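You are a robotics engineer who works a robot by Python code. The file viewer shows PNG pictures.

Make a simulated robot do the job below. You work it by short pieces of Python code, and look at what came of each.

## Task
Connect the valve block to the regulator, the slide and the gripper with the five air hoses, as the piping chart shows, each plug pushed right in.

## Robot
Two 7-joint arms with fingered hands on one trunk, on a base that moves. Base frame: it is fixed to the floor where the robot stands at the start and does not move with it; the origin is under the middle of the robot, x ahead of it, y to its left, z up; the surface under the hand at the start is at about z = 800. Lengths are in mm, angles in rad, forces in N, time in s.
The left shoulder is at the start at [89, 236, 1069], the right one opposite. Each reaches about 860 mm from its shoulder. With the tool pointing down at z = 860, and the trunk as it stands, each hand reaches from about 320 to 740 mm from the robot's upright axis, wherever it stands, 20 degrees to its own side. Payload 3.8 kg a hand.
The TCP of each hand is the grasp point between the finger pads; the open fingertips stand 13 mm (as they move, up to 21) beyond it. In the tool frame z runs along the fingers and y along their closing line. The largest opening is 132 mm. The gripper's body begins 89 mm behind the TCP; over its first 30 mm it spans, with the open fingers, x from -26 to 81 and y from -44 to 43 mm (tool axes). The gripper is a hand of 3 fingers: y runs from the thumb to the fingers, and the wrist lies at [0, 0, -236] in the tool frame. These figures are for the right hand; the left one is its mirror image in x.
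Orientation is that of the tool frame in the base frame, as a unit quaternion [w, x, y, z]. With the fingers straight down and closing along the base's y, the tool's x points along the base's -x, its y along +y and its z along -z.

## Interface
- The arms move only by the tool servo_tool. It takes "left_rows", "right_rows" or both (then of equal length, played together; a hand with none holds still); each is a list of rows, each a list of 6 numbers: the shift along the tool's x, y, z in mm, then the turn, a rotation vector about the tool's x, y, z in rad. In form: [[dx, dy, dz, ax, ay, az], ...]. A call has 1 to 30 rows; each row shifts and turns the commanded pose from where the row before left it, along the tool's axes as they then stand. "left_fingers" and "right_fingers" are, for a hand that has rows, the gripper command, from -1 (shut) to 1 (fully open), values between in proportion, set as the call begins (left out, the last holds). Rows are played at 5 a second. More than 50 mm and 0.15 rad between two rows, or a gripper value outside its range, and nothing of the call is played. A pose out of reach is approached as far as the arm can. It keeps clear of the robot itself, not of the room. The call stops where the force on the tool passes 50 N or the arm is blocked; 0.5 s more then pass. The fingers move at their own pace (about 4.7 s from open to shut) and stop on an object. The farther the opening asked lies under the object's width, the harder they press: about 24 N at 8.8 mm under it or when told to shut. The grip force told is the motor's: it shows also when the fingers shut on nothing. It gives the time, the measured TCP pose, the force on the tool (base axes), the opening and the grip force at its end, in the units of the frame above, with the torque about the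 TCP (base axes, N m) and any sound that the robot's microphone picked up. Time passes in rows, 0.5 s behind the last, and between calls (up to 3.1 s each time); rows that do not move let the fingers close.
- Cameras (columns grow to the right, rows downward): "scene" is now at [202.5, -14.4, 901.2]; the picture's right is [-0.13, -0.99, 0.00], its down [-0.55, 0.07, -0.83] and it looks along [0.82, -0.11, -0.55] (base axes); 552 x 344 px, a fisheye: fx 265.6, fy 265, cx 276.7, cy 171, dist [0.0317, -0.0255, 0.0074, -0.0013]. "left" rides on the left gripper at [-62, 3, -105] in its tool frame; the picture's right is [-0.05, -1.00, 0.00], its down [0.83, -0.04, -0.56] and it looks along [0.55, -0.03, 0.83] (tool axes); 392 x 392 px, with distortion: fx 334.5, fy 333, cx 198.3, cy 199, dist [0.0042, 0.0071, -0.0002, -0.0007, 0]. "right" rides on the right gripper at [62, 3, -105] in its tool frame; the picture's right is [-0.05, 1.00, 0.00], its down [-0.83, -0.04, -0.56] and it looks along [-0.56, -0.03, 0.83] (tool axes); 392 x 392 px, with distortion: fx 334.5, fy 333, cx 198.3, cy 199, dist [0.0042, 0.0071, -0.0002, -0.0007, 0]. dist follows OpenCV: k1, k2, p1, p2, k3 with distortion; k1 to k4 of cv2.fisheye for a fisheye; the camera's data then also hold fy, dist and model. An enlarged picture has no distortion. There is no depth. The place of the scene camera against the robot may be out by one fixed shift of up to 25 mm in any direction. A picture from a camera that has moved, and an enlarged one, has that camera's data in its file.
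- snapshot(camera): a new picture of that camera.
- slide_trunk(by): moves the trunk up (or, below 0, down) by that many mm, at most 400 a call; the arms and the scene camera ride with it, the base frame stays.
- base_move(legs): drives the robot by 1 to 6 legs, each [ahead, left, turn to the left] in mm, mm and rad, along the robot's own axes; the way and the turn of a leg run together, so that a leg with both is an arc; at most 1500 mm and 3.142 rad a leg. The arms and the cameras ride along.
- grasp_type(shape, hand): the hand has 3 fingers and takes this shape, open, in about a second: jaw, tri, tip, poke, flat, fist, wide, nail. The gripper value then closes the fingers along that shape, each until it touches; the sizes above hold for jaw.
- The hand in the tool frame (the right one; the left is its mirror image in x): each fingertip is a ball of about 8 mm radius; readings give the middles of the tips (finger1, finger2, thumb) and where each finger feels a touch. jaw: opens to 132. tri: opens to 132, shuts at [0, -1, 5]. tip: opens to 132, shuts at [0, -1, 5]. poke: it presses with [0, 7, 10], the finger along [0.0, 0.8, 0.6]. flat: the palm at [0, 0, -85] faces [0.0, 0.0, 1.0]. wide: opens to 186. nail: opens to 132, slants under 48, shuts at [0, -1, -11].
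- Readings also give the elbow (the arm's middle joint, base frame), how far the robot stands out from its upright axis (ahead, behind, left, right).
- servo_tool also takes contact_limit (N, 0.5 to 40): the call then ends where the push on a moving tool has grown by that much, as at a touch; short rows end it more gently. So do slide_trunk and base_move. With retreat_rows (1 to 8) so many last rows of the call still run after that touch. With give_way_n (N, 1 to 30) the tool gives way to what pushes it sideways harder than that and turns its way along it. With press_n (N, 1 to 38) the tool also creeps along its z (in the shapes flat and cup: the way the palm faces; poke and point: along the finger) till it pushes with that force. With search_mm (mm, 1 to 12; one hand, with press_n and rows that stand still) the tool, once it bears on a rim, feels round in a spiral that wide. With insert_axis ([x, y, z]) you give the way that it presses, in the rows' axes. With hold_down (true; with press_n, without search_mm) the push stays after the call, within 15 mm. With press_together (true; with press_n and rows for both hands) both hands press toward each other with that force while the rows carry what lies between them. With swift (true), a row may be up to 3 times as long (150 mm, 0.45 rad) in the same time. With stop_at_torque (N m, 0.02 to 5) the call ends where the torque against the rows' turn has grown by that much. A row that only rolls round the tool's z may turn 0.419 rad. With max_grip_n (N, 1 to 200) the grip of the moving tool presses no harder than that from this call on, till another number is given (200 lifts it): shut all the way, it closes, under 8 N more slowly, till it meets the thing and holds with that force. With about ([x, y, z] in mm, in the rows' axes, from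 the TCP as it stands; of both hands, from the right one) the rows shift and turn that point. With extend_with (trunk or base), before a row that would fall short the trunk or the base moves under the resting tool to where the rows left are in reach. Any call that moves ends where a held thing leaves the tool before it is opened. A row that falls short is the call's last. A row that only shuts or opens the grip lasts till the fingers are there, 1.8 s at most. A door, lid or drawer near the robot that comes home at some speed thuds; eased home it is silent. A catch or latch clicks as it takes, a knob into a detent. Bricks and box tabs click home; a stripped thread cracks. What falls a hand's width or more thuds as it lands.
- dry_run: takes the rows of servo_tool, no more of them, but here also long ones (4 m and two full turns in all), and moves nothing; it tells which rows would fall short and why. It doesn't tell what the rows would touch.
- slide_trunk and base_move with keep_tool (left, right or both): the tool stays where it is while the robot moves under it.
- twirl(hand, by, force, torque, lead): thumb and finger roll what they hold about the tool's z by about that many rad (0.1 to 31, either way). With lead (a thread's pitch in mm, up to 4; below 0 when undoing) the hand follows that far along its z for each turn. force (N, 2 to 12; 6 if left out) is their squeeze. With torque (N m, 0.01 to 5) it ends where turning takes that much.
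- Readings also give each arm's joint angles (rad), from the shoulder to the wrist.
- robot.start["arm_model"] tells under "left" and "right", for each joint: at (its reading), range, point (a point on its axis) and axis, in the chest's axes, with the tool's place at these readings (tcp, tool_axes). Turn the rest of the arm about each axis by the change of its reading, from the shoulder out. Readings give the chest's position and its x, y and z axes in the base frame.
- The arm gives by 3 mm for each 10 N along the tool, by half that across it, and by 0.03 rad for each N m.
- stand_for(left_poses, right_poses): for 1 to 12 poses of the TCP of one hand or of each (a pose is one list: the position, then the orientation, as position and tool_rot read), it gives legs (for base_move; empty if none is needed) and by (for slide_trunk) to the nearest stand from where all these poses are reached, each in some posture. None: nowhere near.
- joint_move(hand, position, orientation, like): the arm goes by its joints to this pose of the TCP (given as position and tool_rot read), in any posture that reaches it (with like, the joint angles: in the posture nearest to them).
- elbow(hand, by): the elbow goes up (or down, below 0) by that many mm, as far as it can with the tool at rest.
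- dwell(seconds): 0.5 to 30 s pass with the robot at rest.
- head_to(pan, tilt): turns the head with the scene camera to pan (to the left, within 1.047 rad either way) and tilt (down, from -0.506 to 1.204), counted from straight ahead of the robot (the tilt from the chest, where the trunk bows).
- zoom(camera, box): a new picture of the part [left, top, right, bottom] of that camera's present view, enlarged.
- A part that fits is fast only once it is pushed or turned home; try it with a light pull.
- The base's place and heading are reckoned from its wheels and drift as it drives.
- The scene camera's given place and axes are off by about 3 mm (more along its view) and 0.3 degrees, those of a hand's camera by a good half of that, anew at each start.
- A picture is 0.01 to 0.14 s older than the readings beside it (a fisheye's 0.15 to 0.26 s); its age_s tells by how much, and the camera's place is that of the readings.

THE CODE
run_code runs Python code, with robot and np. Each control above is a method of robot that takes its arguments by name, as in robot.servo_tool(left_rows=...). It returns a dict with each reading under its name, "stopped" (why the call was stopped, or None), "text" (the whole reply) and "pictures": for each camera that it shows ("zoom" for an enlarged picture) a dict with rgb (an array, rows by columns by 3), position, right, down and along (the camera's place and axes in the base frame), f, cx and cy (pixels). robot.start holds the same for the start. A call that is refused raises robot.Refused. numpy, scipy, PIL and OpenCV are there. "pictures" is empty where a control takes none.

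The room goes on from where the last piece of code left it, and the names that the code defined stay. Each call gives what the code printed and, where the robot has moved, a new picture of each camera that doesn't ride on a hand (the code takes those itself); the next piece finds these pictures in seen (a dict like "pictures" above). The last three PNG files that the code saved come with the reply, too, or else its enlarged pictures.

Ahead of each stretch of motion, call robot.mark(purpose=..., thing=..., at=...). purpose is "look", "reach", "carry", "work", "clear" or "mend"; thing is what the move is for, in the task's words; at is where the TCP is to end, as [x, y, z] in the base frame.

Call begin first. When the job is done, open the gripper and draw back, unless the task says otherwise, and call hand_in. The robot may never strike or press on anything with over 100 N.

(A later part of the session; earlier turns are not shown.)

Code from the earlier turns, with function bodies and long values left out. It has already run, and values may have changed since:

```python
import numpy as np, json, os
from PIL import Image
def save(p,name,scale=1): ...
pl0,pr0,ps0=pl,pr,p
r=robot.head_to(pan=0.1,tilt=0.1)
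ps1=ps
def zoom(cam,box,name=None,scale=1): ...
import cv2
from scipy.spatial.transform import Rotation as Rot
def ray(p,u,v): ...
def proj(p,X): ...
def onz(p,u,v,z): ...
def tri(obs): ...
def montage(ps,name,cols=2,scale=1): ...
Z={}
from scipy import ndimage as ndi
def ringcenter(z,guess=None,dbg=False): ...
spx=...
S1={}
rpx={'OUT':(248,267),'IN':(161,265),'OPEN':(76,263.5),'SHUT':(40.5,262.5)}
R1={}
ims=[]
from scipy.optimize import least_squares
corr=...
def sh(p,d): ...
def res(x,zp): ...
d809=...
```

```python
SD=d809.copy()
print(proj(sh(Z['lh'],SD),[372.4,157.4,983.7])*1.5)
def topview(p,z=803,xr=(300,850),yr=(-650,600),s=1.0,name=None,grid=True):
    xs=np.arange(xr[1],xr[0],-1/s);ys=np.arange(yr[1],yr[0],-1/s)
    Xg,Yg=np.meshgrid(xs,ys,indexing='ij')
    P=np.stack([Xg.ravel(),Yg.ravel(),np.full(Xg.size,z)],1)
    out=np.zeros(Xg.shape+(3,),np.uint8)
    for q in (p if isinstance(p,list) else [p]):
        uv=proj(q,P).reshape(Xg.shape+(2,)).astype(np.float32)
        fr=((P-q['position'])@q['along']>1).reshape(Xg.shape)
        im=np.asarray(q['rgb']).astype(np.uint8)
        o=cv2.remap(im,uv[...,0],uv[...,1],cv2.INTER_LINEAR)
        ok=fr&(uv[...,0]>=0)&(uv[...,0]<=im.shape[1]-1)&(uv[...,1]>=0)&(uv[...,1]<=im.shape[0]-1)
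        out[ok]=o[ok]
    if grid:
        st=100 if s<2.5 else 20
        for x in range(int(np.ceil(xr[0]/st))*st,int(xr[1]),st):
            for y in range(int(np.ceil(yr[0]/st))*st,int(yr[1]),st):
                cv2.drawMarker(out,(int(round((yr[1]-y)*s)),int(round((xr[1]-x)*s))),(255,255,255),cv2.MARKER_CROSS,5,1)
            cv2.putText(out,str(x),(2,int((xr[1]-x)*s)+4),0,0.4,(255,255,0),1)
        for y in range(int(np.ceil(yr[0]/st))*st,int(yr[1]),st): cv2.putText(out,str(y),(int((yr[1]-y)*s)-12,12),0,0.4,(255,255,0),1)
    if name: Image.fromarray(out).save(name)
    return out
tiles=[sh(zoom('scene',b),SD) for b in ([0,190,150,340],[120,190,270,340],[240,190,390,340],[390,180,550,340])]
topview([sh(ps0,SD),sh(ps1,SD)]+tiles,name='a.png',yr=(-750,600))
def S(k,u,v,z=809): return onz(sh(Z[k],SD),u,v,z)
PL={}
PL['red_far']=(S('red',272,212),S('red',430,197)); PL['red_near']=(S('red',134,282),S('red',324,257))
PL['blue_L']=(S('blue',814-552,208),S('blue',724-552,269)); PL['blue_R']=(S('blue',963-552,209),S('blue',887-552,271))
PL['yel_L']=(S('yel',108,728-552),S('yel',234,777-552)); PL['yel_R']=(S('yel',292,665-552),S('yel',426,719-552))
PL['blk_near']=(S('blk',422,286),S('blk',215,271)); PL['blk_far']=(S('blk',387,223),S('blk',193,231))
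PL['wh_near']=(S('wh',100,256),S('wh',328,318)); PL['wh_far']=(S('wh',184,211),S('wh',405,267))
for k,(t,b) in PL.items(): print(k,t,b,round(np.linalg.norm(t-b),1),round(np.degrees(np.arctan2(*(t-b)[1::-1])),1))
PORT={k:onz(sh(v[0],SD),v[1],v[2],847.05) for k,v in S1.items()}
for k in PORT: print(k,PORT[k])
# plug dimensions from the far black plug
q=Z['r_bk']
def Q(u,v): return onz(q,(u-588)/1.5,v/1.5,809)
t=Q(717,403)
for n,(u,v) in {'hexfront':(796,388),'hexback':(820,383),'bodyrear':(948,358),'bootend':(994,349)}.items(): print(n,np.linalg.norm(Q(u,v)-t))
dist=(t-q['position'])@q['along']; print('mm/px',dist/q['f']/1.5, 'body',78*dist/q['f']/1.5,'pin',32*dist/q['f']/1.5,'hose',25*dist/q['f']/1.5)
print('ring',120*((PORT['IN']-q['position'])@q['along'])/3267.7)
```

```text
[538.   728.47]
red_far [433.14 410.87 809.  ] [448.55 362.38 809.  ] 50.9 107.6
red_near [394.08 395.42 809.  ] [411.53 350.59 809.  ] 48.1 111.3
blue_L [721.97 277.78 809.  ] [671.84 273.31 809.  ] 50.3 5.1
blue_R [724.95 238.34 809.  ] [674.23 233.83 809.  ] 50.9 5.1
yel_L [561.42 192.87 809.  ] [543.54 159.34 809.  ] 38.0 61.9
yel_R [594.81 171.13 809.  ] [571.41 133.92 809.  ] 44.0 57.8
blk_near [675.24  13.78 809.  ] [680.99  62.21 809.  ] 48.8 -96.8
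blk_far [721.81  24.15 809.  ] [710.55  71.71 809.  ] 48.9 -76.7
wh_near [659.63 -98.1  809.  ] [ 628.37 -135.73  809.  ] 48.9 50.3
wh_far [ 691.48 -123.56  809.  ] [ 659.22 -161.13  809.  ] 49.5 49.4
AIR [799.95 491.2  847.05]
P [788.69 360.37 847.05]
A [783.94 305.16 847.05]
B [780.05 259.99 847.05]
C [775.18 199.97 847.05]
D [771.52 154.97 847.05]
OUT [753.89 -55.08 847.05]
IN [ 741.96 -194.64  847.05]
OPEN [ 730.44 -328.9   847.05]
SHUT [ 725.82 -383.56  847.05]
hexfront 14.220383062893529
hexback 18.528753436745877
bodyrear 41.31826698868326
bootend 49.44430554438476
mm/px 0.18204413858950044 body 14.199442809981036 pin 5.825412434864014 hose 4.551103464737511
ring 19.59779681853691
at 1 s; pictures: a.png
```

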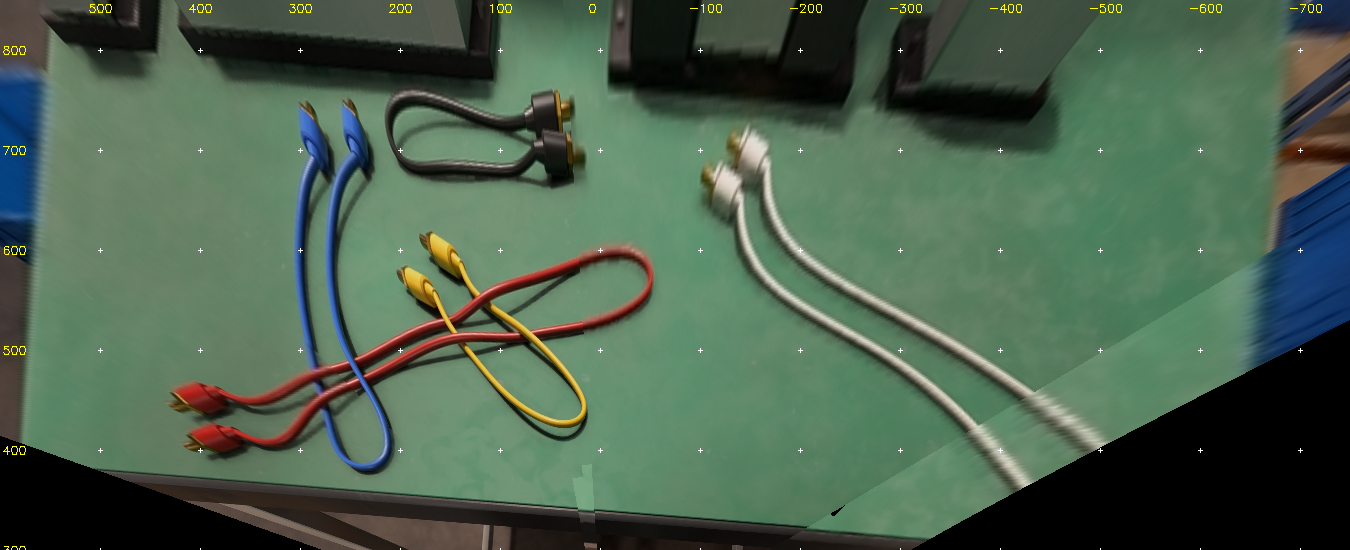

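```python
AM=robot.start['arm_model']
ST=dict(r)
def upd(r):
    for k,v in r.items():
        if k!='pictures': ST[k]=v
    return r
def q2R(q): return Rot.from_quat([q[1],q[2],q[3],q[0]]).as_matrix()
def R2q(R):
    x,y,z,w=Rot.from_matrix(R).as_quat(); return [float(w),float(x),float(y),float(z)]
def pose(h): return np.array(ST[h+'_position'],float),q2R(ST[h+'_tool_rot'])
def chest(): return np.array(ST['chest position'],float),np.array(ST['chest axes'],float).T
def fk(h,q,ch=None):
    m=AM[h];R=np.eye(3);t=np.zeros(3);pts=[]
    for i in range(7):
        a=np.array(m['axis'][i]);p=np.array(m['point'][i])
        pts.append(R@p+t)
        Ri=Rot.from_rotvec(a/np.linalg.norm(a)*(q[i]-m['at'][i])).as_matrix()
        t=t+R@(p-Ri@p);R=R@Ri
    c,C=ch or chest()
    return c+C@(R@np.array(m['tcp'])+t),C@R@np.array(m['tool_axes']).T,[c+C@p for p in pts]
def ik(h,P,R,q0,ch=None,w=0.02):
    lo,hi=np.array(AM[h]['range']).T;q0=np.clip(np.array(q0,float),lo+.02,hi-.02)
    def f(q):
        p,r,_=fk(h,q,ch); return np.r_[(p-P)/50,Rot.from_matrix(r@R.T).as_rotvec()*5,w*(q-q0)]
    s=least_squares(f,q0,bounds=(lo+.01,hi-.01))
    return s.x,round(float(np.linalg.norm(s.fun[:3])*50),1),round(float(np.linalg.norm(s.fun[3:6])/5),3)
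def Rz(a): return Rot.from_euler('z',a,degrees=True).as_matrix()
SG={'left':1,'right':-1}   # pin points along SG * tool x
def Rtool(h,head,tilt=0):
    t=np.radians(tilt)
    z=np.array([np.sin(t),0,-np.cos(t)]);x=SG[h]*np.array([np.cos(t),0,np.sin(t)])
    return Rz(head)@np.stack([x,np.cross(z,x),z],1)
for h in ('left','right'): print(fk(h,ST[h+'_joint angles'])[:2])
ys=np.array([PORT[k] for k in PORT]);co=np.polyfit(ys[:,1],ys[:,0],1);TH=-np.degrees(np.arctan(co[0]));print(co,TH,ys[:,0]-np.polyval(co,ys[:,1]))
U=Rz(TH)[:,0];V=Rz(TH)[:,1]
def pp(h,k,t=5): return list(map(float,PORT[k]-22*U+[0,0,7]))+R2q(Rtool(h,TH,t))
for ks in (['AIR','P','D'],['P'],['A','IN']):
    print(ks,robot.stand_for(left_poses=[pp('left',k) for k in ks])['text'])
print(robot.stand_for(right_poses=[pp('right',k) for k in ('OUT','SHUT')])['text'])
print(robot.stand_for(right_poses=[pp('right',k) for k in ('OUT','SHUT')],left_poses=[pp('left',k) for k in ('AIR','OUT')])['text'])
zb=zoom('left',[190,80,392,392],'a.png',2)
```

```text
(array([372.68, 232.69, 987.73]), array([[-1.,  0.,  0.],
       [ 0.,  1., -0.],
       [-0.,  0., -1.]]))
(array([ 422.73, -118.98, 1127.2 ]), array([[-1., -0.,  0.],
       [ 0.,  1.,  0.],
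       [-0.,  0., -1.]]))
[  0.08 758.31] -4.828027268912737 [ 0.15 -0.05 -0.14 -0.22 -0.02  0.12  0.24  0.1  -0.09 -0.09]
['AIR', 'P', 'D'] legs: [[225.0, 75.0, 0.0]]
by: 0.0
['P'] legs: [[225.0, 0.0, 0.0]]
by: 0.0
['A', 'IN'] legs: [[225.0, -150.0, 0.0]]
by: 0.0
legs: [[150.0, 75.0, 0.0]]
by: 0.0
legs: [[225.0, 0.0, 0.0]]
by: 0.0
at 1 s; pictures: scene, a.png
```

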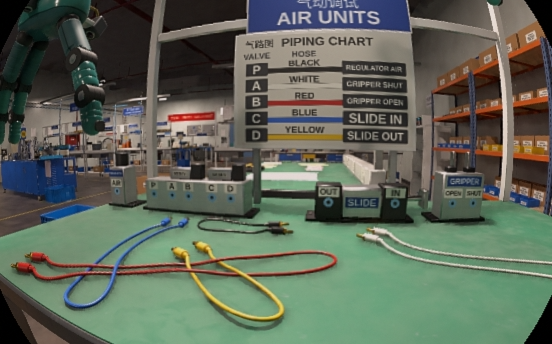

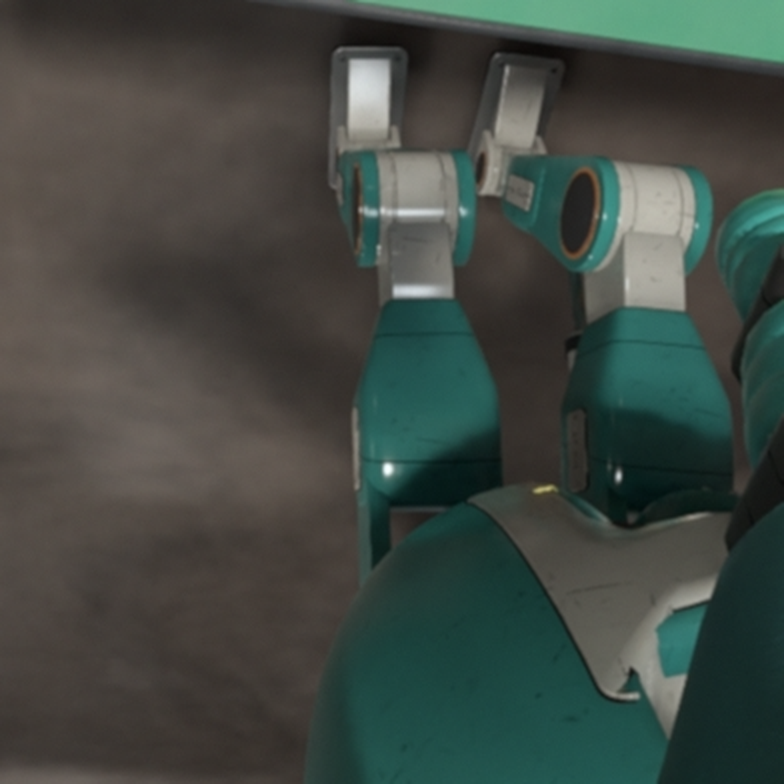

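```python
def uv(X): X=np.array(X);return np.array([X@U,X@V,X[2]])
def W(u,v,z): return u*U+v*V+np.array([0,0,z])
c0,C0=chest()
def chest_at(u,v,hd=None):
    hd=TH if hd is None else hd
    return W(u,v,0)+Rz(hd)@c0, Rz(hd)@C0
for k in PORT: print(k,uv(PORT[k]))
def gp(k):
    t,b=PL[k];d=(t-b)/np.linalg.norm(t-b);return t-36*d+[0,0,7],np.degrees(np.arctan2(d[1],d[0]))
qL0=np.array(ST['left_joint angles']);qLf=qL0.copy();qLf[4]+=np.pi;qLf[5]*=-1
qR0=np.array(ST['right_joint angles'])
ch=chest_at(200,0)
for nm,h,q0 in (('L','left',qL0+[0,0,0,0,0,0,-1.5]),('Lflip','left',qLf),('R','right',qR0)):
    print(nm)
    for k in PL:
        P,hd=gp(k);q,e,er=ik(h,P,Rtool(h,hd,5),q0,ch)
        if e<10: print('  ',k,uv(P),q,e,er,fk(h,q,ch)[2][3])
    for k in PORT:
        q,e,er=ik(h,PORT[k]-22*U+[0,0,7],Rtool(h,TH,5),q0,ch)
        if e<10: print('  ',k,q,e,er)
```

```text
AIR [755.77 556.79 847.05]
P [755.56 425.47 847.05]
A [755.48 370.06 847.05]
B [755.4  324.72 847.05]
C [755.6  264.5  847.05]
D [755.74 219.35 847.05]
OUT [755.85   8.57 847.05]
IN [ 755.71 -131.5   847.05]
OPEN [ 755.53 -266.25  847.05]
SHUT [ 755.53 -321.11  847.05]
L
   yel_L [528.99 206.36 816.  ] [ 1.18  1.09 -0.59  2.5  -1.72  2.   -2.03] 4.2 0.016 [524.77 423.5  953.91]
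   yel_R [561.76 188.61 816.  ] [ 1.48  1.2  -0.93  2.42 -1.7   1.75 -2.09] 0.0 0.0 [ 550.04  420.61 1023.55]
   blk_near [672.9  106.54 816.  ] [ 1.48  0.88 -0.81  1.93 -1.77  1.77  1.23] 0.0 0.0 [587.52 343.12 974.6 ]
   wh_near [644.95 -71.76 816.  ] [ 1.9   0.41 -1.21  1.61 -1.75  1.72 -2.17] 0.0 0.0 [ 624.85  156.83 1032.5 ]
   wh_far [678.36 -94.11 816.  ] [ 1.94  0.34 -1.23  1.4  -1.75  1.69 -2.3 ] 0.0 0.0 [ 620.18  130.35 1040.01]
Lflip
   blue_L [660.57 331.36 816.  ] [ 1.29  1.58 -0.83  2.07  1.51 -1.44 -0.54] 0.0 0.0 [ 465.72  493.59 1077.99]
   blue_R [666.85 292.31 816.  ] [ 1.35  1.45 -0.84  2.08  1.46 -1.52 -0.43] 0.0 0.0 [ 493.7   475.84 1056.82]
   yel_L [528.99 206.36 816.  ] [ 1.18  1.09 -0.59  2.5   1.42 -2.    1.11] 4.2 0.016 [524.73 423.51 953.85]
   yel_R [561.76 188.61 816.  ] [ 1.42  1.17 -0.87  2.42  1.43 -1.8   1.05] 0.0 0.0 [ 548.59  418.94 1009.48]
   blk_near [672.9  106.54 816.  ] [ 1.62  0.98 -1.01  1.93  1.47 -1.61 -1.89] 0.0 0.0 [ 593.43  353.77 1018.56]
   blk_far [706.01 119.03 816.  ] [ 1.63  0.98 -1.01  1.84  1.45 -1.59 -1.63] 0.0 0.0 [ 594.    353.82 1022.06]
   wh_near [644.95 -71.76 816.  ] [ 1.84  0.38 -1.14  1.61  1.33 -1.79  0.96] 0.0 0.0 [ 621.34  154.95 1012.71]
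   wh_far [678.36 -94.11 816.  ] [ 1.89  0.32 -1.16  1.4   1.32 -1.75  0.83] 0.0 0.0 [ 617.68  129.04 1024.01]
   AIR [ 1.32  1.62 -0.83  1.27  1.67 -1.47 -1.55] 0.0 0.0
   P [ 1.37  1.56 -0.82  1.64  1.6  -1.5  -1.13] 0.0 0.0
   A [ 1.42  1.48 -0.82  1.73  1.55 -1.55 -0.96] 0.0 0.0
   B [ 1.47  1.4  -0.84  1.78  1.52 -1.59 -0.84] 0.0 0.0
   C [ 1.54  1.28 -0.88  1.82  1.48 -1.64 -0.68] 0.0 0.0
   D [ 1.6   1.17 -0.91  1.83  1.46 -1.67 -0.58] 0.0 0.0
   OUT [ 1.86  0.64 -1.09  1.57  1.39 -1.7  -0.28] 0.0 0.0
   IN [ 2.04  0.24 -1.18  1.1   1.39 -1.64 -0.3 ] 0.0 0.0
R
   blue_R [666.85 292.31 816.  ] [ 2.28 -0.39 -1.57  0.24  1.83 -1.41 -0.65] 5.5 0.021 [ 478.82  -10.5  1067.99]
   yel_L [528.99 206.36 816.  ] [ 2.2   0.14 -1.46  1.57  1.59 -1.34 -0.84] 0.0 0.0 [ 573.54 -149.67 1099.44]
   yel_R [561.76 188.61 816.  ] [ 2.17  0.21 -1.46  1.56  1.59 -1.34 -0.84] 0.0 0.0 [ 580.52 -171.76 1097.86]
   blk_near [672.9  106.54 816.  ] [ 2.2   0.32 -1.59  1.31  1.77 -1.42  1.46] 0.0 0.0 [ 586.43 -206.26 1114.95]
   blk_far [706.01 119.03 816.  ] [ 2.19  0.26 -1.57  1.14  1.74 -1.44  1.01] 0.0 0.0 [ 583.8  -187.15 1104.92]
   wh_near [644.95 -71.76 816.  ] [ 1.95  0.99 -1.42  2.05  1.54 -1.35 -1.04] 0.0 0.0 [ 544.28 -426.62 1095.44]
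   wh_far [678.36 -94.11 816.  ] [ 1.94  1.03 -1.42  1.95  1.56 -1.34 -1.16] 0.0 0.0 [ 537.06 -437.79 1096.29]
   D [ 2.28 -0.16 -1.52  0.38  1.79 -1.48 -0.56] 0.1 0.0
   OUT [ 2.11  0.67 -1.46  1.53  1.63 -1.44 -0.25] 0.0 0.0
   IN [ 2.01  1.06 -1.43  1.78  1.61 -1.42 -0.4 ] 0.0 0.0
   OPEN [ 1.95  1.38 -1.44  1.83  1.65 -1.37 -0.69] 0.0 0.0
   SHUT [ 1.93  1.49 -1.46  1.8   1.68 -1.34 -0.83] 0.0 0.0
at 1 s; pictures: none, as the robot has not moved
```

```python
print('chart posts',uv(onz(pr0,297/2,612/2,802)),uv(onz(pr0,663/2,615/2,802)),uv(onz(sh(ps1,SD),643/2.5,510/2.5,802)),'frame',uv(onz(sh(ps1,SD),1260/2.5,503/2.5,802)))
def show(h,r=None):
    P,R=pose(h);d=SG[h]*R[:,0]
    print(h,'t',ST['clock'],'P',P,'uv',uv(P),'head %.1f tilt %.1f'%(np.degrees(np.arctan2(d[1],d[0])),np.degrees(np.arcsin(d[2]))),'F',ST[h+'_wrist_force'],'M',ST[h+'_moment'],'w',ST[h+'_gripper_width'],'g',ST[h+'_gripper_force'],'stopped',ST.get('stopped'))
    print('   tips',ST[h+'_fingertips'],'q',ST[h+'_joint angles'])
    if r is not None:
        for k in r:
            if k not in robot.start: print('   ',k,r[k])
tgt=[480.,125.,935.]
robot.mark(purpose='reach',thing='black hose plug',at=tgt)
r=upd(robot.grasp_type(shape='tri',hand='left'));show('left',r)
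Rt=Rtool('left',-80-TH,5)
q,e,er=ik('left',np.array(tgt),Rt,[1.62,0.98,-1.01,1.93,1.47,-1.61,-1.89]);print(q,e,er)
for s in np.linspace(0,1,6): print(fk('left',qL0+(q-qL0)*s)[0])
try:
    r=upd(robot.joint_move(hand='left',position=tgt,orientation=R2q(Rt),like=[float(x) for x in q]));show('left',r)
except robot.Refused as ex: print('refused',ex)
```

```text
chart posts [ 912.66 -164.92  802.  ] [906.83 196.01 802.  ] [906.82 199.23 802.  ] frame [ 977.6  -592.91  802.  ]
left t 2.2 P [372.  232.5 987.9] uv [351.11 262.98 987.9 ] head 180.0 tilt 0.0 F [-0.2, -0.5, -0.3] M [0.01, 0.02, 0.0] w 132.0 g 0.0 stopped None
   tips [[-12.1, 73.9, 4.6], [11.9, 74.5, 4.6], [-0.4, -75.1, 4.2]] q [1.719, 1.436, -0.628, 2.243, -1.152, 1.901, -0.251]
[ 1.82  1.06 -0.9   1.9   1.68 -1.77 -1.61] 0.0 0.0
[372.68 232.69 987.73]
[ 309.63   45.89 1082.77]
[ 385.84  -24.67 1251.01]
[ 566.04   -5.48 1247.58]
[ 618.68   43.1  1062.73]
[480. 125. 935.]
left t 7.6 P [480.2 123.7 934.6] uv [468.08 163.68 934.6 ] head -75.1 tilt 5.2 F [0.0, 0.0, -0.3] M [-0.02, 0.01, -0.03] w 132.0 g 0.3 stopped None
   tips [[-12.1, 73.9, 4.6], [11.9, 74.5, 4.6], [-0.4, -75.1, 4.2]] q [1.827, 1.065, -0.913, 1.908, 1.689, -1.761, -1.611]
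at 8 s; pictures: scene
```

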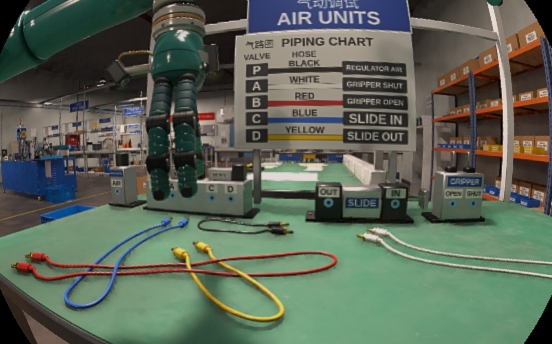

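```python
zf=zoom('scene',[125,115,215,205],'a.png',1.5)
P,R=pose('left')
for t in ST['left_fingertips']: print(proj(sh(zf,SD),P+R@np.array(t))*1.5, ((P+R@np.array(t)-zf['position']-SD)@zf['along'])/zf['f']/1.5)
def snap(c,name=None,scale=2):
    p=robot.snapshot(camera=c)['pictures'][c]
    if name: save(p,name,scale)
    return p
pl1=snap('left','b.png')
```

```text
[322.75 679.39] 0.09977263305990686
[571.13 652.37] 0.1012627118365948
[666.38 508.25] 0.17312483121187972
at 8 s; pictures: a.png, b.png
```

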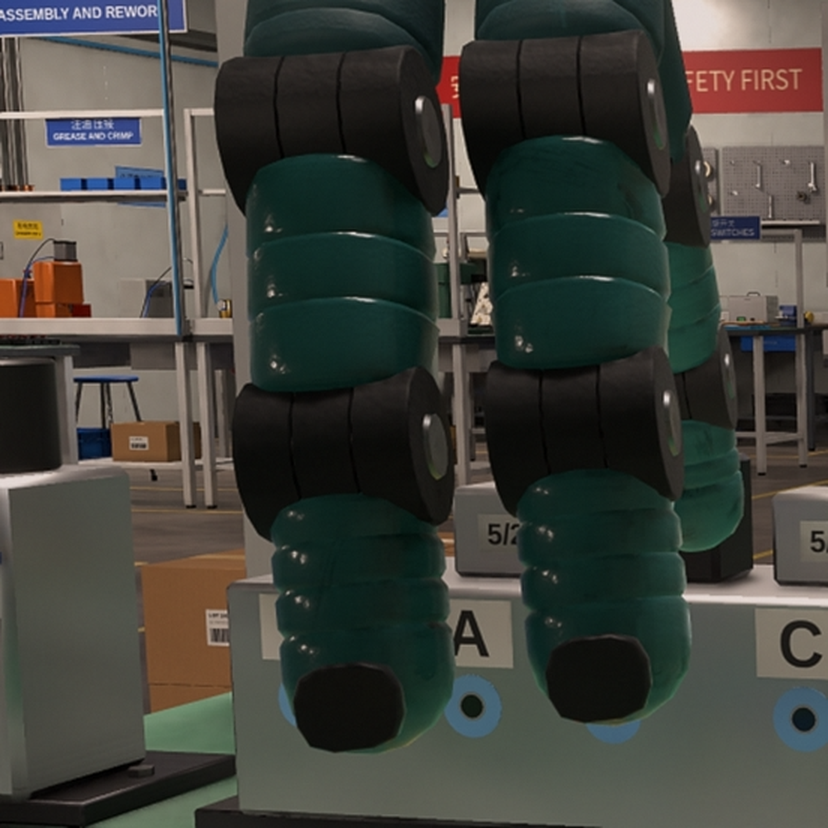

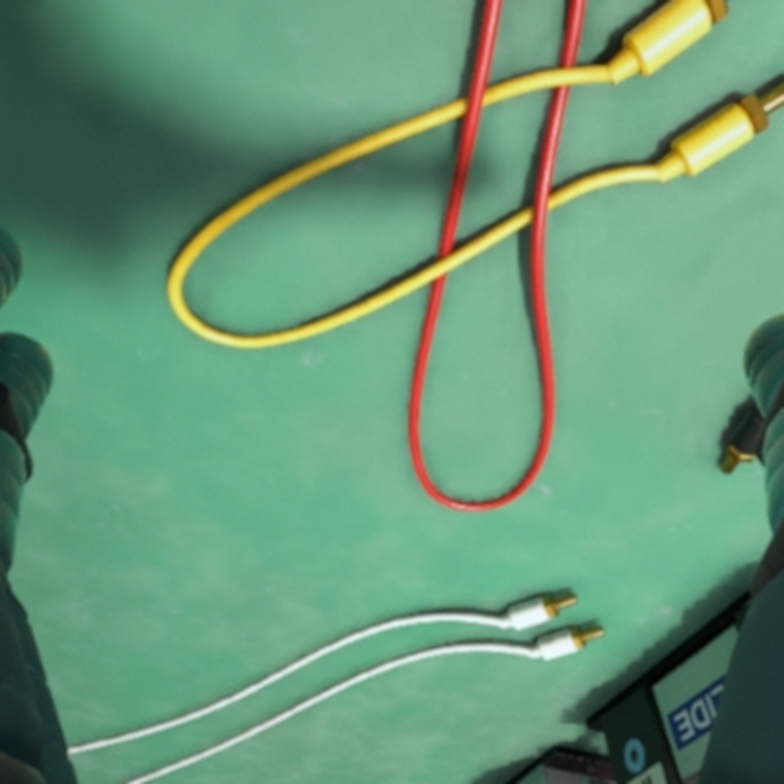

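```python
Z['l_yel']=zoom('left',[285,0,392,107]); Z['l_wh']=zoom('left',[240,275,310,345])
robot.mark(purpose='reach',thing='black hose plug',at=[677,64,935])
r=upd(robot.base_move(legs=[[188.6,-11,np.radians(TH)]]));show('left',r)
print(r['robot x, y, heading'],r['chest position'],r['stands out'],r['right_position'])
pl2=snap('left','a.png');ps2=snap('scene','b.png',2.5)
```

```text
left t 9.8 P [675.1  63.7 936.1] uv [667.34 120.29 936.1 ] head -80.3 tilt 5.1 F [-0.3, -0.1, 0.1] M [0.03, 0.01, 0.0] w 132.0 g 0.1 stopped None
   tips [[-12.1, 73.9, 4.6], [11.9, 74.5, 4.6], [-0.4, -75.1, 4.2]] q [1.827, 1.065, -0.911, 1.904, 1.691, -1.763, -1.613]
[185.3, -17.7, -0.084] [227.3, -23.2, 1067.4] [565.0, 280.0, 478.0, 445.0] [596.8, -175.4, 1126.6]
at 10 s; pictures: scene, a.png, b.png
```

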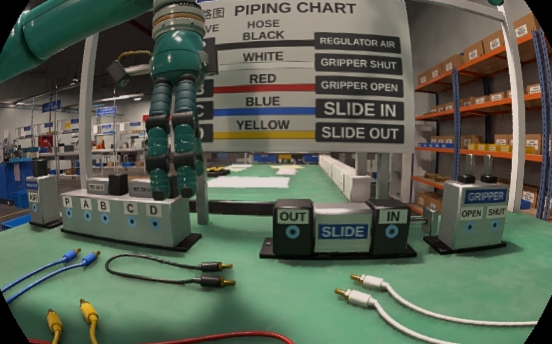

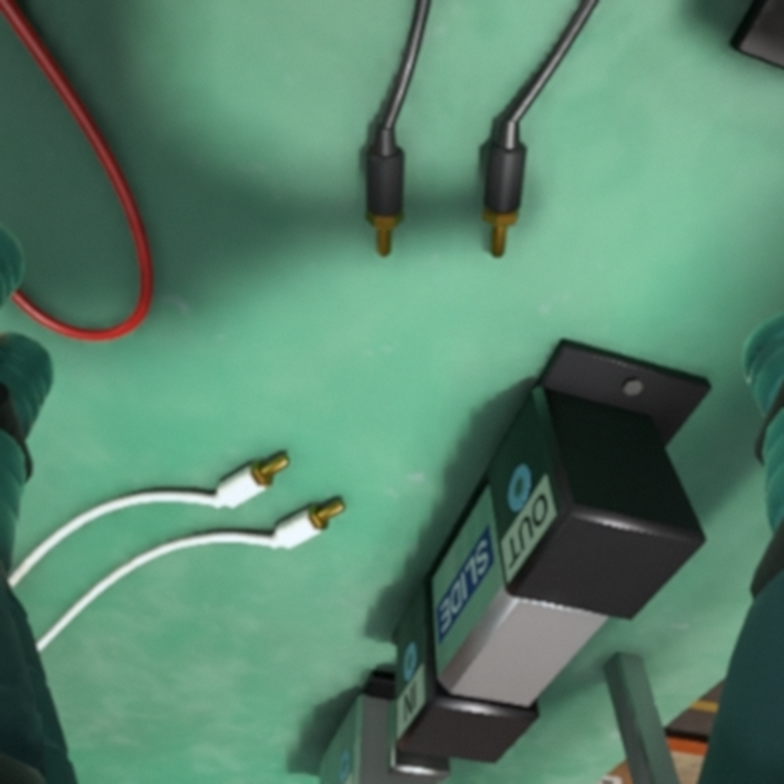

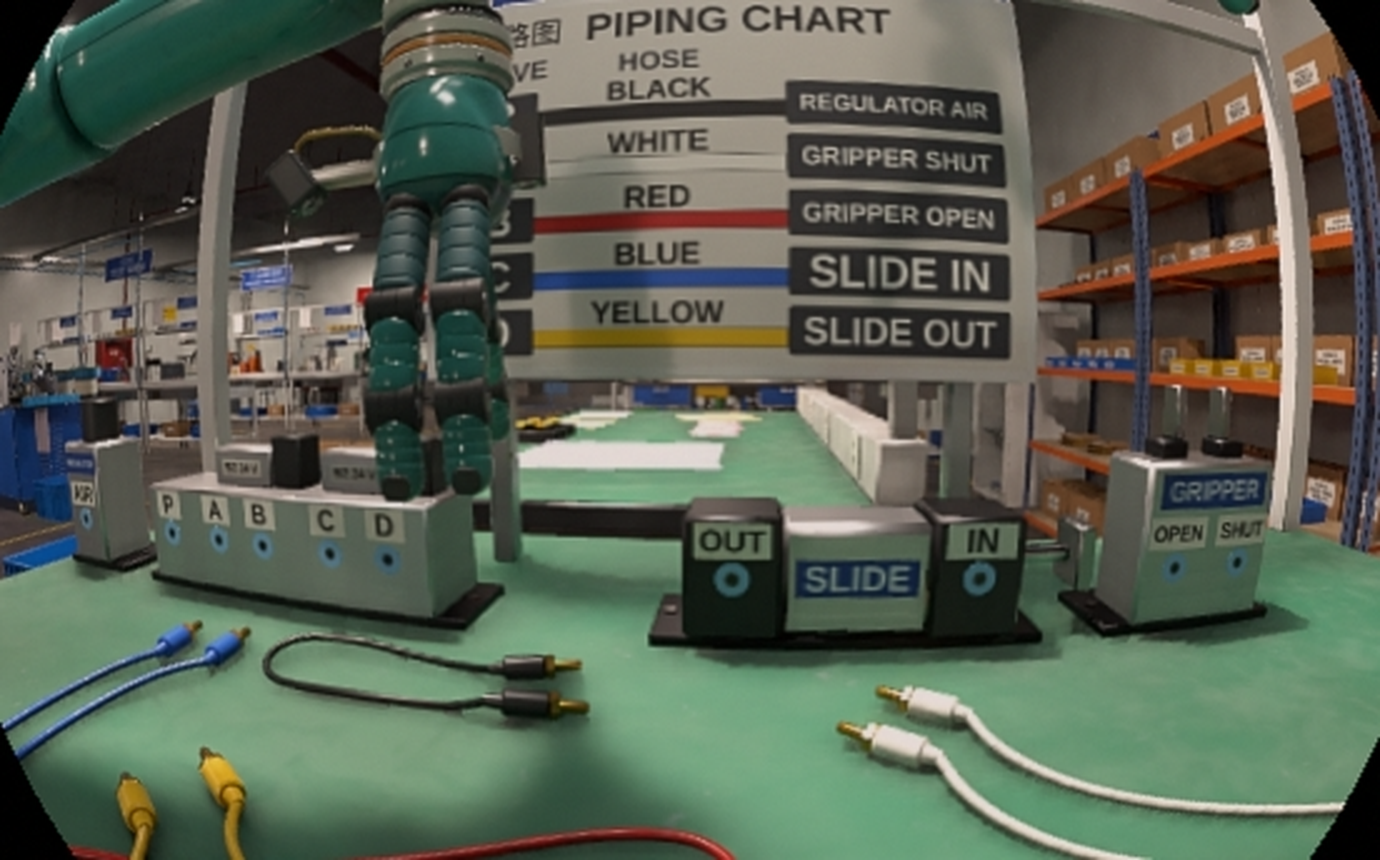

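```python
STANDS=[np.array([1.3,2.9,0.0]),np.array(ST['robot x, y, heading'])]
def tag(p,cam,st=None):
    p['cam']=cam;p['st']=len(STANDS)-1 if st is None else st;return p
for k in S1: tag(S1[k][0],'scene',0)
for k in R1: tag(R1[k][0],'right',0)
for k in Z: tag(Z[k],'right' if k.startswith('r_') else 'left' if k.startswith('l_') else 'scene',0)
tag(zf,'scene',0)
def zoom(cam,box,name=None,scale=1):
    Wd,Hd=(552,344) if cam=='scene' else (392,392)
    b=np.array(box,float);w=b[2]-b[0];h=b[3]-b[1]
    b[0]=np.clip(b[0],0,Wd-w);b[1]=np.clip(b[1],0,Hd-h);b[2]=b[0]+w;b[3]=b[1]+h
    z=tag(robot.zoom(camera=cam,box=[int(round(x)) for x in b])['pictures']['zoom'],cam)
    if name: save(z,name,scale)
    return z
def snap(c,name=None,scale=2):
    p=tag(robot.snapshot(camera=c)['pictures'][c],c)
    if name: save(p,name,scale)
    return p
CAL={'shift':SD.copy(),'scene':np.zeros(6),'left':np.zeros(6),'right':np.zeros(6),'odo':{}}
def cor(p,C=None):
    C=C or CAL
    if p.get('cor'): return p
    M=np.stack([p['right'],p['down'],p['along']],1);x=C[p['cam']]
    pos=np.array(p['position'])+M@x[:3];M=M@Rot.from_rotvec(np.radians(x[3:])).as_matrix()
    s=STANDS[p['st']]
    if p['cam']=='scene': pos=pos+Rz(np.degrees(s[2]))@C['shift']
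    if p['st'] in C['odo'] and p['st']!=len(STANDS)-1:
        o=C['odo'][p['st']];b=np.array([s[0],s[1],0]);Ro=Rz(o[2]);pos=b+Ro@(pos-b)+[o[0],o[1],0];M=Ro@M
    q=dict(p);q.update(position=pos,right=M[:,0],down=M[:,1],along=M[:,2],cor=True);return q
def zat(cam,X,mm,name=None,scale=1,p=None):
    p=cor(p or snap(cam));u,v=proj(p,X);d=np.linalg.norm(np.array(X)-p['position']);h=min(mm/2/d*p['f'],170)
    return zoom(cam,[u-h,v-h,u+h,v+h],name,scale)
OBS=[]
def light(p): return {k:v for k,v in p.items() if k!='rgb'}
def addobs(n,p,u,v,s=0.3): OBS.append((n,light(p),u,v,s))
for k in S1: addobs(k,*S1[k])
for k in R1: addobs(k,*R1[k])
for n,(a,b) in zip(['whn_t','whf_t','whn_b','whf_b','bkn_t','bkf_t','bkn_b','bkf_b'],corr[4:]):
    addobs(n,*a,0.5);addobs(n,*b,0.5)
def seeports(cam,ks,name=None,add=True):
    p=snap(cam);ims=[];out={}
    for k in ks:
        pc=cor(p);u,v=proj(pc,PORT[k])
        if not(6<u<p['rgb'].shape[1]-6 and 6<v<p['rgb'].shape[0]-6): continue
        z=zat(cam,PORT[k],50,p=p);g=proj(cor(z),PORT[k]);e=ringcenter(z,g)
        im=np.array(z['rgb']).astype(np.uint8).copy()
        if e:
            # remove the perspective bias of the ellipse centre
            a=np.linspace(0,2*np.pi,60);c=PORT[k]+9.8*(np.outer(np.cos(a),V)+np.outer(np.sin(a),[0,0,1]))
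            em=cv2.fitEllipse(proj(cor(z),c).astype(np.float32));cc=np.array(e[0])-(np.array(em[0])-g)
            ok=abs(e[1][0]/em[1][0]-1)<0.06 and abs(e[1][1]/em[1][1]-1)<0.06
            cv2.ellipse(im,e,(255,0,0) if ok else (255,255,0),1)
            if ok:
                out[k]=(z,cc[0],cc[1])
                if add: addobs(k,z,*cc)
        cv2.drawMarker(im,tuple(int(round(x)) for x in g),(0,255,0),cv2.MARKER_CROSS,12,1)
        ims.append(cv2.resize(im,(276,276),interpolation=cv2.INTER_AREA))
    if name and ims: montage(ims,name,cols=5)
    return out,ims
o1,i1=seeports('scene',list(PORT));o2,i2=seeports('left',['OUT','IN']);o3,i3=seeports('right',list(PORT))
print(list(o1),list(o2),list(o3))
montage(i1+i2+i3,'a.png',cols=5)
Z['s2_bk']=zat('scene',[697,43,809],80);Z['l2_bk']=zat('left',[697,43,809],80);Z['s2_wh']=zat('scene',[660,-130,809],80);Z['l2_wh']=zat('left',[660,-130,809],85)
def rs(p,n=600): return cv2.resize(np.asarray(p['rgb']).astype(np.uint8),(n,n),interpolation=cv2.INTER_CUBIC)
montage([rs(Z[k]) for k in ('s2_bk','l2_bk','s2_wh','l2_wh')],'b.png')
snap('right','c.png');
```

```text
['AIR', 'P', 'A', 'B', 'C', 'D', 'OUT', 'IN', 'OPEN', 'SHUT'] ['OUT'] ['OUT', 'IN', 'OPEN', 'SHUT']
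at 10 s; pictures: a.png, b.png, c.png
```

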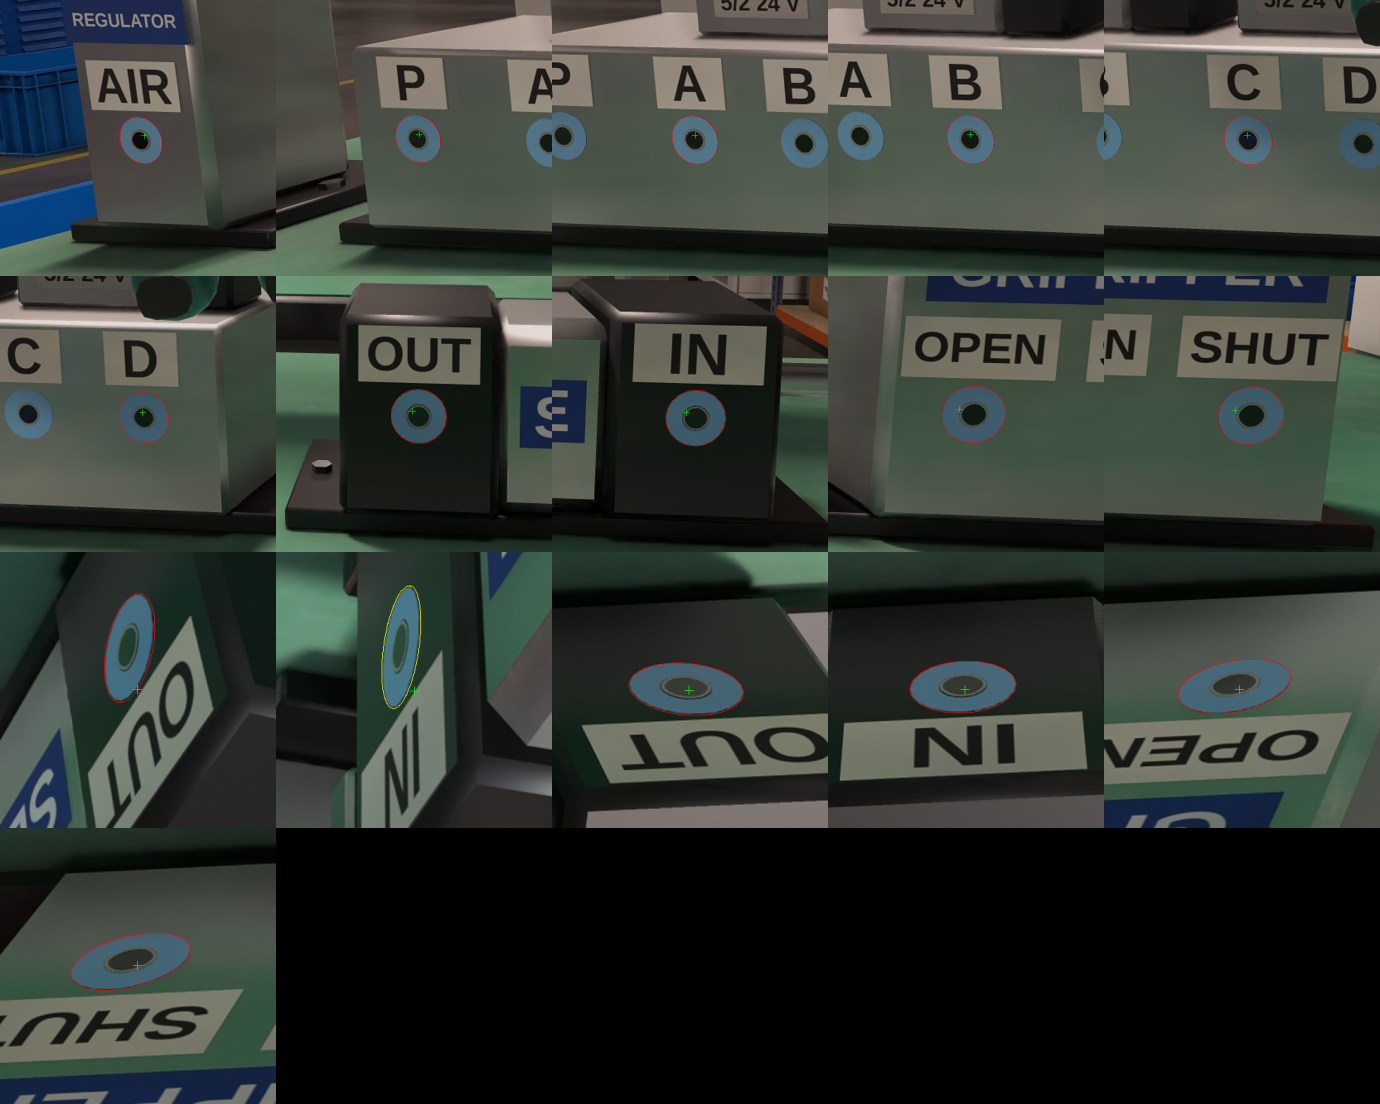

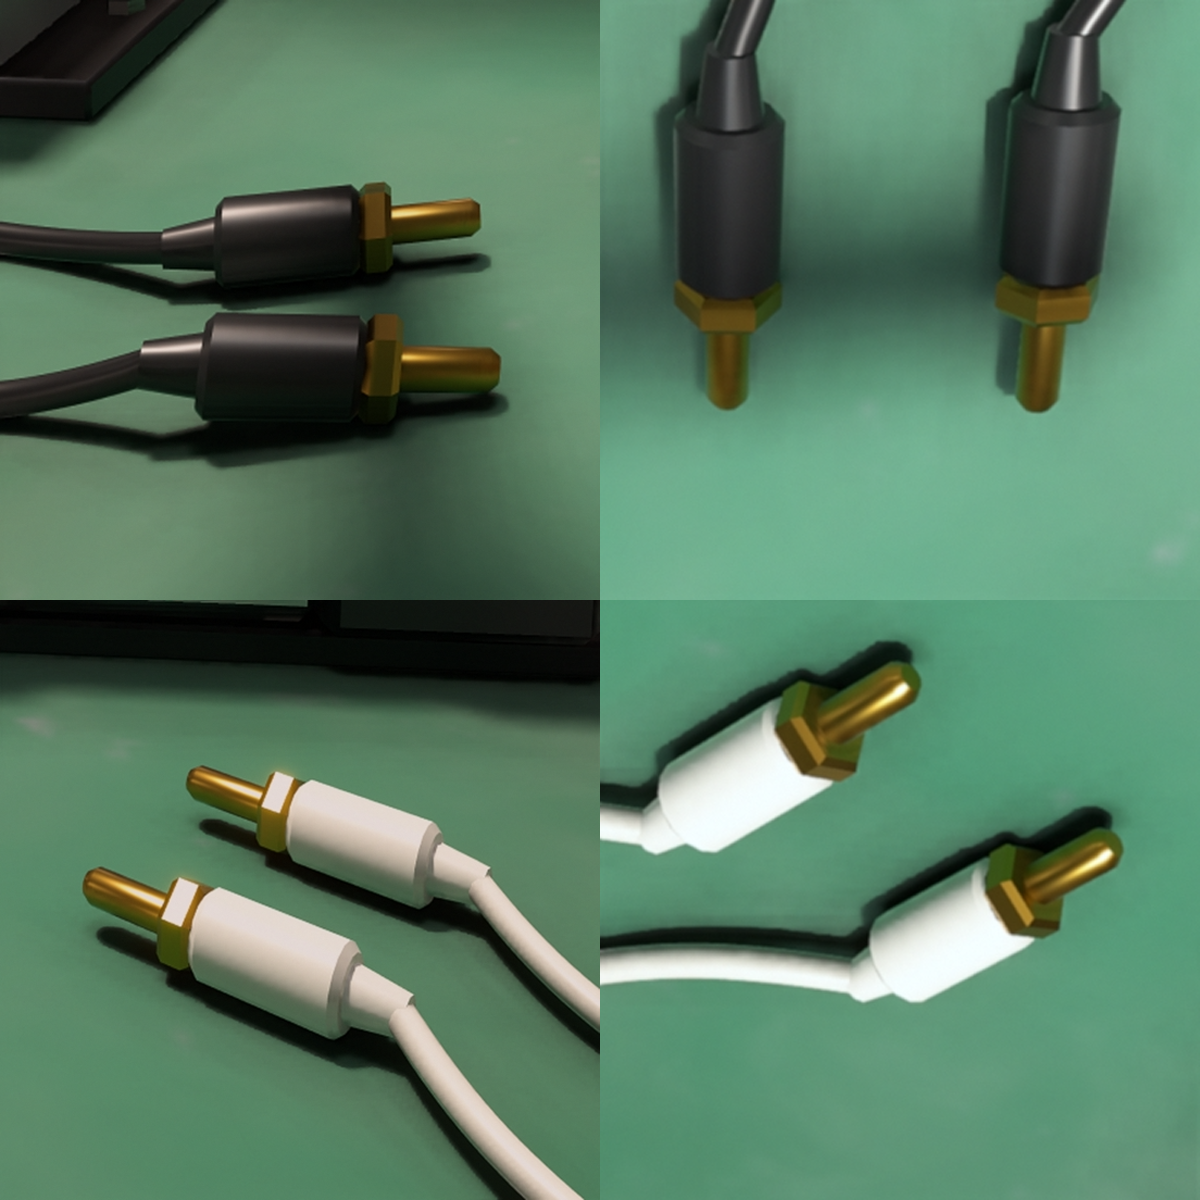

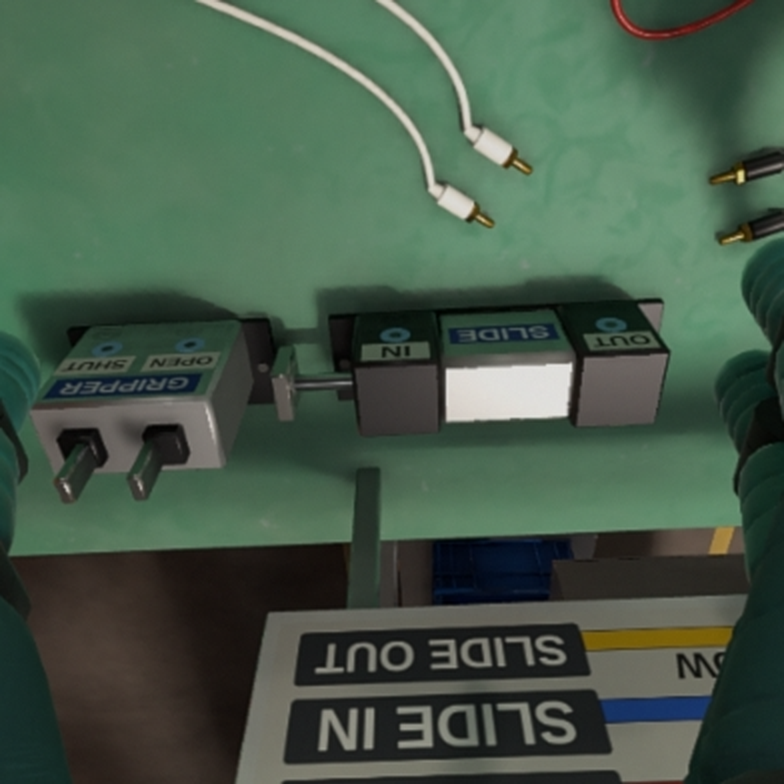

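```python
def px(p,u,v,n=600):
    s=p['rgb'].shape[0]/n; return (p,(u%n+.5)*s-.5,(v%n+.5)*s-.5)
for k,pts in {'s2_bk':{'bkn_t':(499,370),'bkn_b':(142,364),'bkf_t':(480,215),'bkf_b':(162,250)},
 'l2_bk':{'bkn_t':(126,401),'bkn_b':(134,52),'bkf_t':(437,403),'bkf_b':(473,30)},
 's2_wh':{'whn_t':(91,283),'whn_b':(402,412),'whf_t':(193,181),'whf_b':(480,287)},
 'l2_wh':{'whn_t':(308,79),'whf_t':(506,246)}}.items():
    for n,(u,v) in pts.items(): addobs(n,*px(Z[k],u,v),0.4)
FIX=[]
Pz,Rz_=np.array([480.2,123.7,934.6]),R   # pose at the finger picture
for t,(u,v) in zip(ST['left_fingertips'],[(366,668),(607,641),(696,503)]): FIX.append((Pz+Rz_@np.array(t),light(zf),u/1.5,v/1.5,0.7))
FIX.append((np.array([372.4,157.4,983.7]),light(Z['lh']),552/1.5,708/1.5,0.8))
PT={}
def corr_ray(p,dc,C,odo=True):
    M=np.stack([p['right'],p['down'],p['along']],1);x=C[p['cam']]
    pos=np.array(p['position'])+M@x[:3];d=M@(C['R'][p['cam']]@dc);s=STANDS[p['st']]
    if p['cam']=='scene':
        c,sn=np.cos(s[2]),np.sin(s[2]);sh_=C['shift'];pos=pos+[c*sh_[0]-sn*sh_[1],sn*sh_[0]+c*sh_[1],sh_[2]]
    if odo and p['st'] in C['odo']:
        o=C['odo'][p['st']];b=np.array([s[0],s[1],0]);Ro=C['Ro'][p['st']];pos=b+Ro@(pos-b)+[o[0],o[1],0];d=Ro@d
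    return pos,d
def BA(verbose=True):
    names=sorted({o[0] for o in OBS});ns=len(STANDS)-1
    def dcam(p,u,v):
        d=ray(p,u,v)[1];return np.linalg.solve(np.stack([p['right'],p['down'],p['along']],1),d)
    D=[dcam(*o[1:4]) for o in OBS];DF=[dcam(*o[1:4]) for o in FIX]
    X0=[PT[n] if n in PT else tri([(cor(o[1]),o[2],o[3]) for o in OBS if o[0]==n])[0] for n in names]
    x0=np.r_[CAL['shift'],CAL['scene'],CAL['left'],CAL['right'],np.concatenate([CAL['odo'].get(i,np.zeros(3)) for i in range(ns)]),np.ravel(X0)]
    def unp(x):
        C={'shift':x[:3],'scene':x[3:9],'left':x[9:15],'right':x[15:21],'odo':{i:x[21+3*i:24+3*i] for i in range(ns)}}
        C['R']={c:Rot.from_rotvec(np.radians(C[c][3:])).as_matrix() for c in ('scene','left','right')};C['Ro']={i:Rz(o[2]) for i,o in C['odo'].items()}
        return C,dict(zip(names,x[21+3*ns:].reshape(-1,3)))
    def f(x,raw=False):
        C,X=unp(x);out=[]
        for o,dc in zip(OBS,D):
            pos,d=corr_ray(o[1],dc,C);e=X[o[0]]-pos;out.append((e-d*(e@d))/(1 if raw else o[4]))
        for o,dc in zip(FIX,DF):
            pos,d=corr_ray(o[1],dc,C,False);e=o[0]-pos;out.append((e-d*(e@d))/(1 if raw else o[4]))
        if raw: return np.array(out)
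        pr=np.r_[x[:3]/15,x[3:9]/[2.5,2.5,4,.25,.25,.25],x[9:15]/[1.4,1.4,2.2,.15,.15,.15],x[15:21]/[1.4,1.4,2.2,.15,.15,.15],x[21:21+3*ns]/np.tile([10,10,1],ns)]
        zs=np.array([X[k][2] for k in PORT])
        return np.r_[np.ravel(out),pr,(zs-zs.mean())/0.1]
    s=least_squares(f,x0,loss='soft_l1',f_scale=2)
    C,X=unp(s.x);CAL.update(C);PT.update(X)
    for k in PORT: PORT[k]=X[k].copy()
    global TH,U,V
    ys=np.array([PORT[k] for k in PORT]);co=np.polyfit(ys[:,1],ys[:,0],1);TH=-np.degrees(np.arctan(co[0]));U=Rz(TH)[:,0];V=Rz(TH)[:,1]
    rr=f(s.x,True)
    if verbose:
        print({k:C[k] for k in ('shift','scene','left','right','odo')},'TH',TH)
        for n in names: print(n,X[n],uv(X[n]))
        for o,e in zip(OBS+FIX,rr):
            if np.linalg.norm(e)>0.6: print('  res',o[0],o[1]['cam'],o[1]['st'],e)
    print('rms',np.sqrt((rr**2).sum(1).mean()))
BA()
```

```text
{'shift': array([ 9.75, -4.8 ,  8.17]), 'scene': array([ 0.03, -0.22,  0.19, -0.35,  0.4 , -0.04]), 'left': array([ 1.82,  2.72,  1.1 , -0.1 ,  0.13, -0.08]), 'right': array([ 1.35, -1.05, -0.82, -0.06,  0.14, -0.16]), 'odo': {0: array([-1.83,  2.57, -0.24])}} TH -4.818295082865651
A [784.75 306.63 843.26] [756.22 371.46 843.26]
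AIR [800.36 489.76 843.26] [756.39 555.25 843.26]
B [780.92 261.94 843.26] [756.16 326.61 843.26]
C [775.99 202.37 843.26] [756.25 266.84 843.26]
D [772.2  157.61 843.27] [756.23 221.91 843.27]
IN [ 742.79 -192.85  843.26] [ 756.36 -129.77  843.26]
OPEN [ 731.26 -328.82  843.26] [ 756.29 -266.23  843.26]
OUT [754.54 -52.25 843.29] [756.26  11.32 843.29]
P [789.4  361.13 843.26] [756.27 426.16 843.26]
SHUT [ 726.52 -384.28  843.26] [ 756.23 -321.9   843.26]
bkf_b [712.02  75.65 805.16] [703.15 135.19 805.16]
bkf_t [723.16  27.64 804.91] [718.29  88.29 804.91]
bkn_b [672.73  65.32 808.87] [664.87 121.6  808.87]
bkn_t [681.91  17.67 802.88] [678.01  74.88 802.88]
whf_b [ 660.37 -158.3   804.77] [ 671.33 -102.27  804.77]
whf_t [ 689.78 -120.6   805.94] [697.47 -62.24 805.94]
whn_b [ 629.31 -132.67  805.21] [638.23 -79.35 805.21]
whn_t [659.26 -95.12 805.73] [664.92 -39.41 805.73]
  res whn_t scene 0 [-0.18 -0.73 -0.04]
  res whf_t scene 0 [-0.19 -0.63 -0.07]
  res whn_b right 0 [0.25 0.54 0.13]
  res bkn_b right 0 [ 0.33 -0.57  0.01]
  res [411.37  92.7  930.8 ] scene 0 [ 0.39 -0.92 -0.15]
  res [552.79 143.03 930.67] scene 0 [-0.36  1.24  1.34]
  res [372.4 157.4 983.7] scene 0 [ 0.38 -0.29 -0.73]
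rms 0.4033178030180749
at 10 s; pictures: none, as the robot has not moved
```

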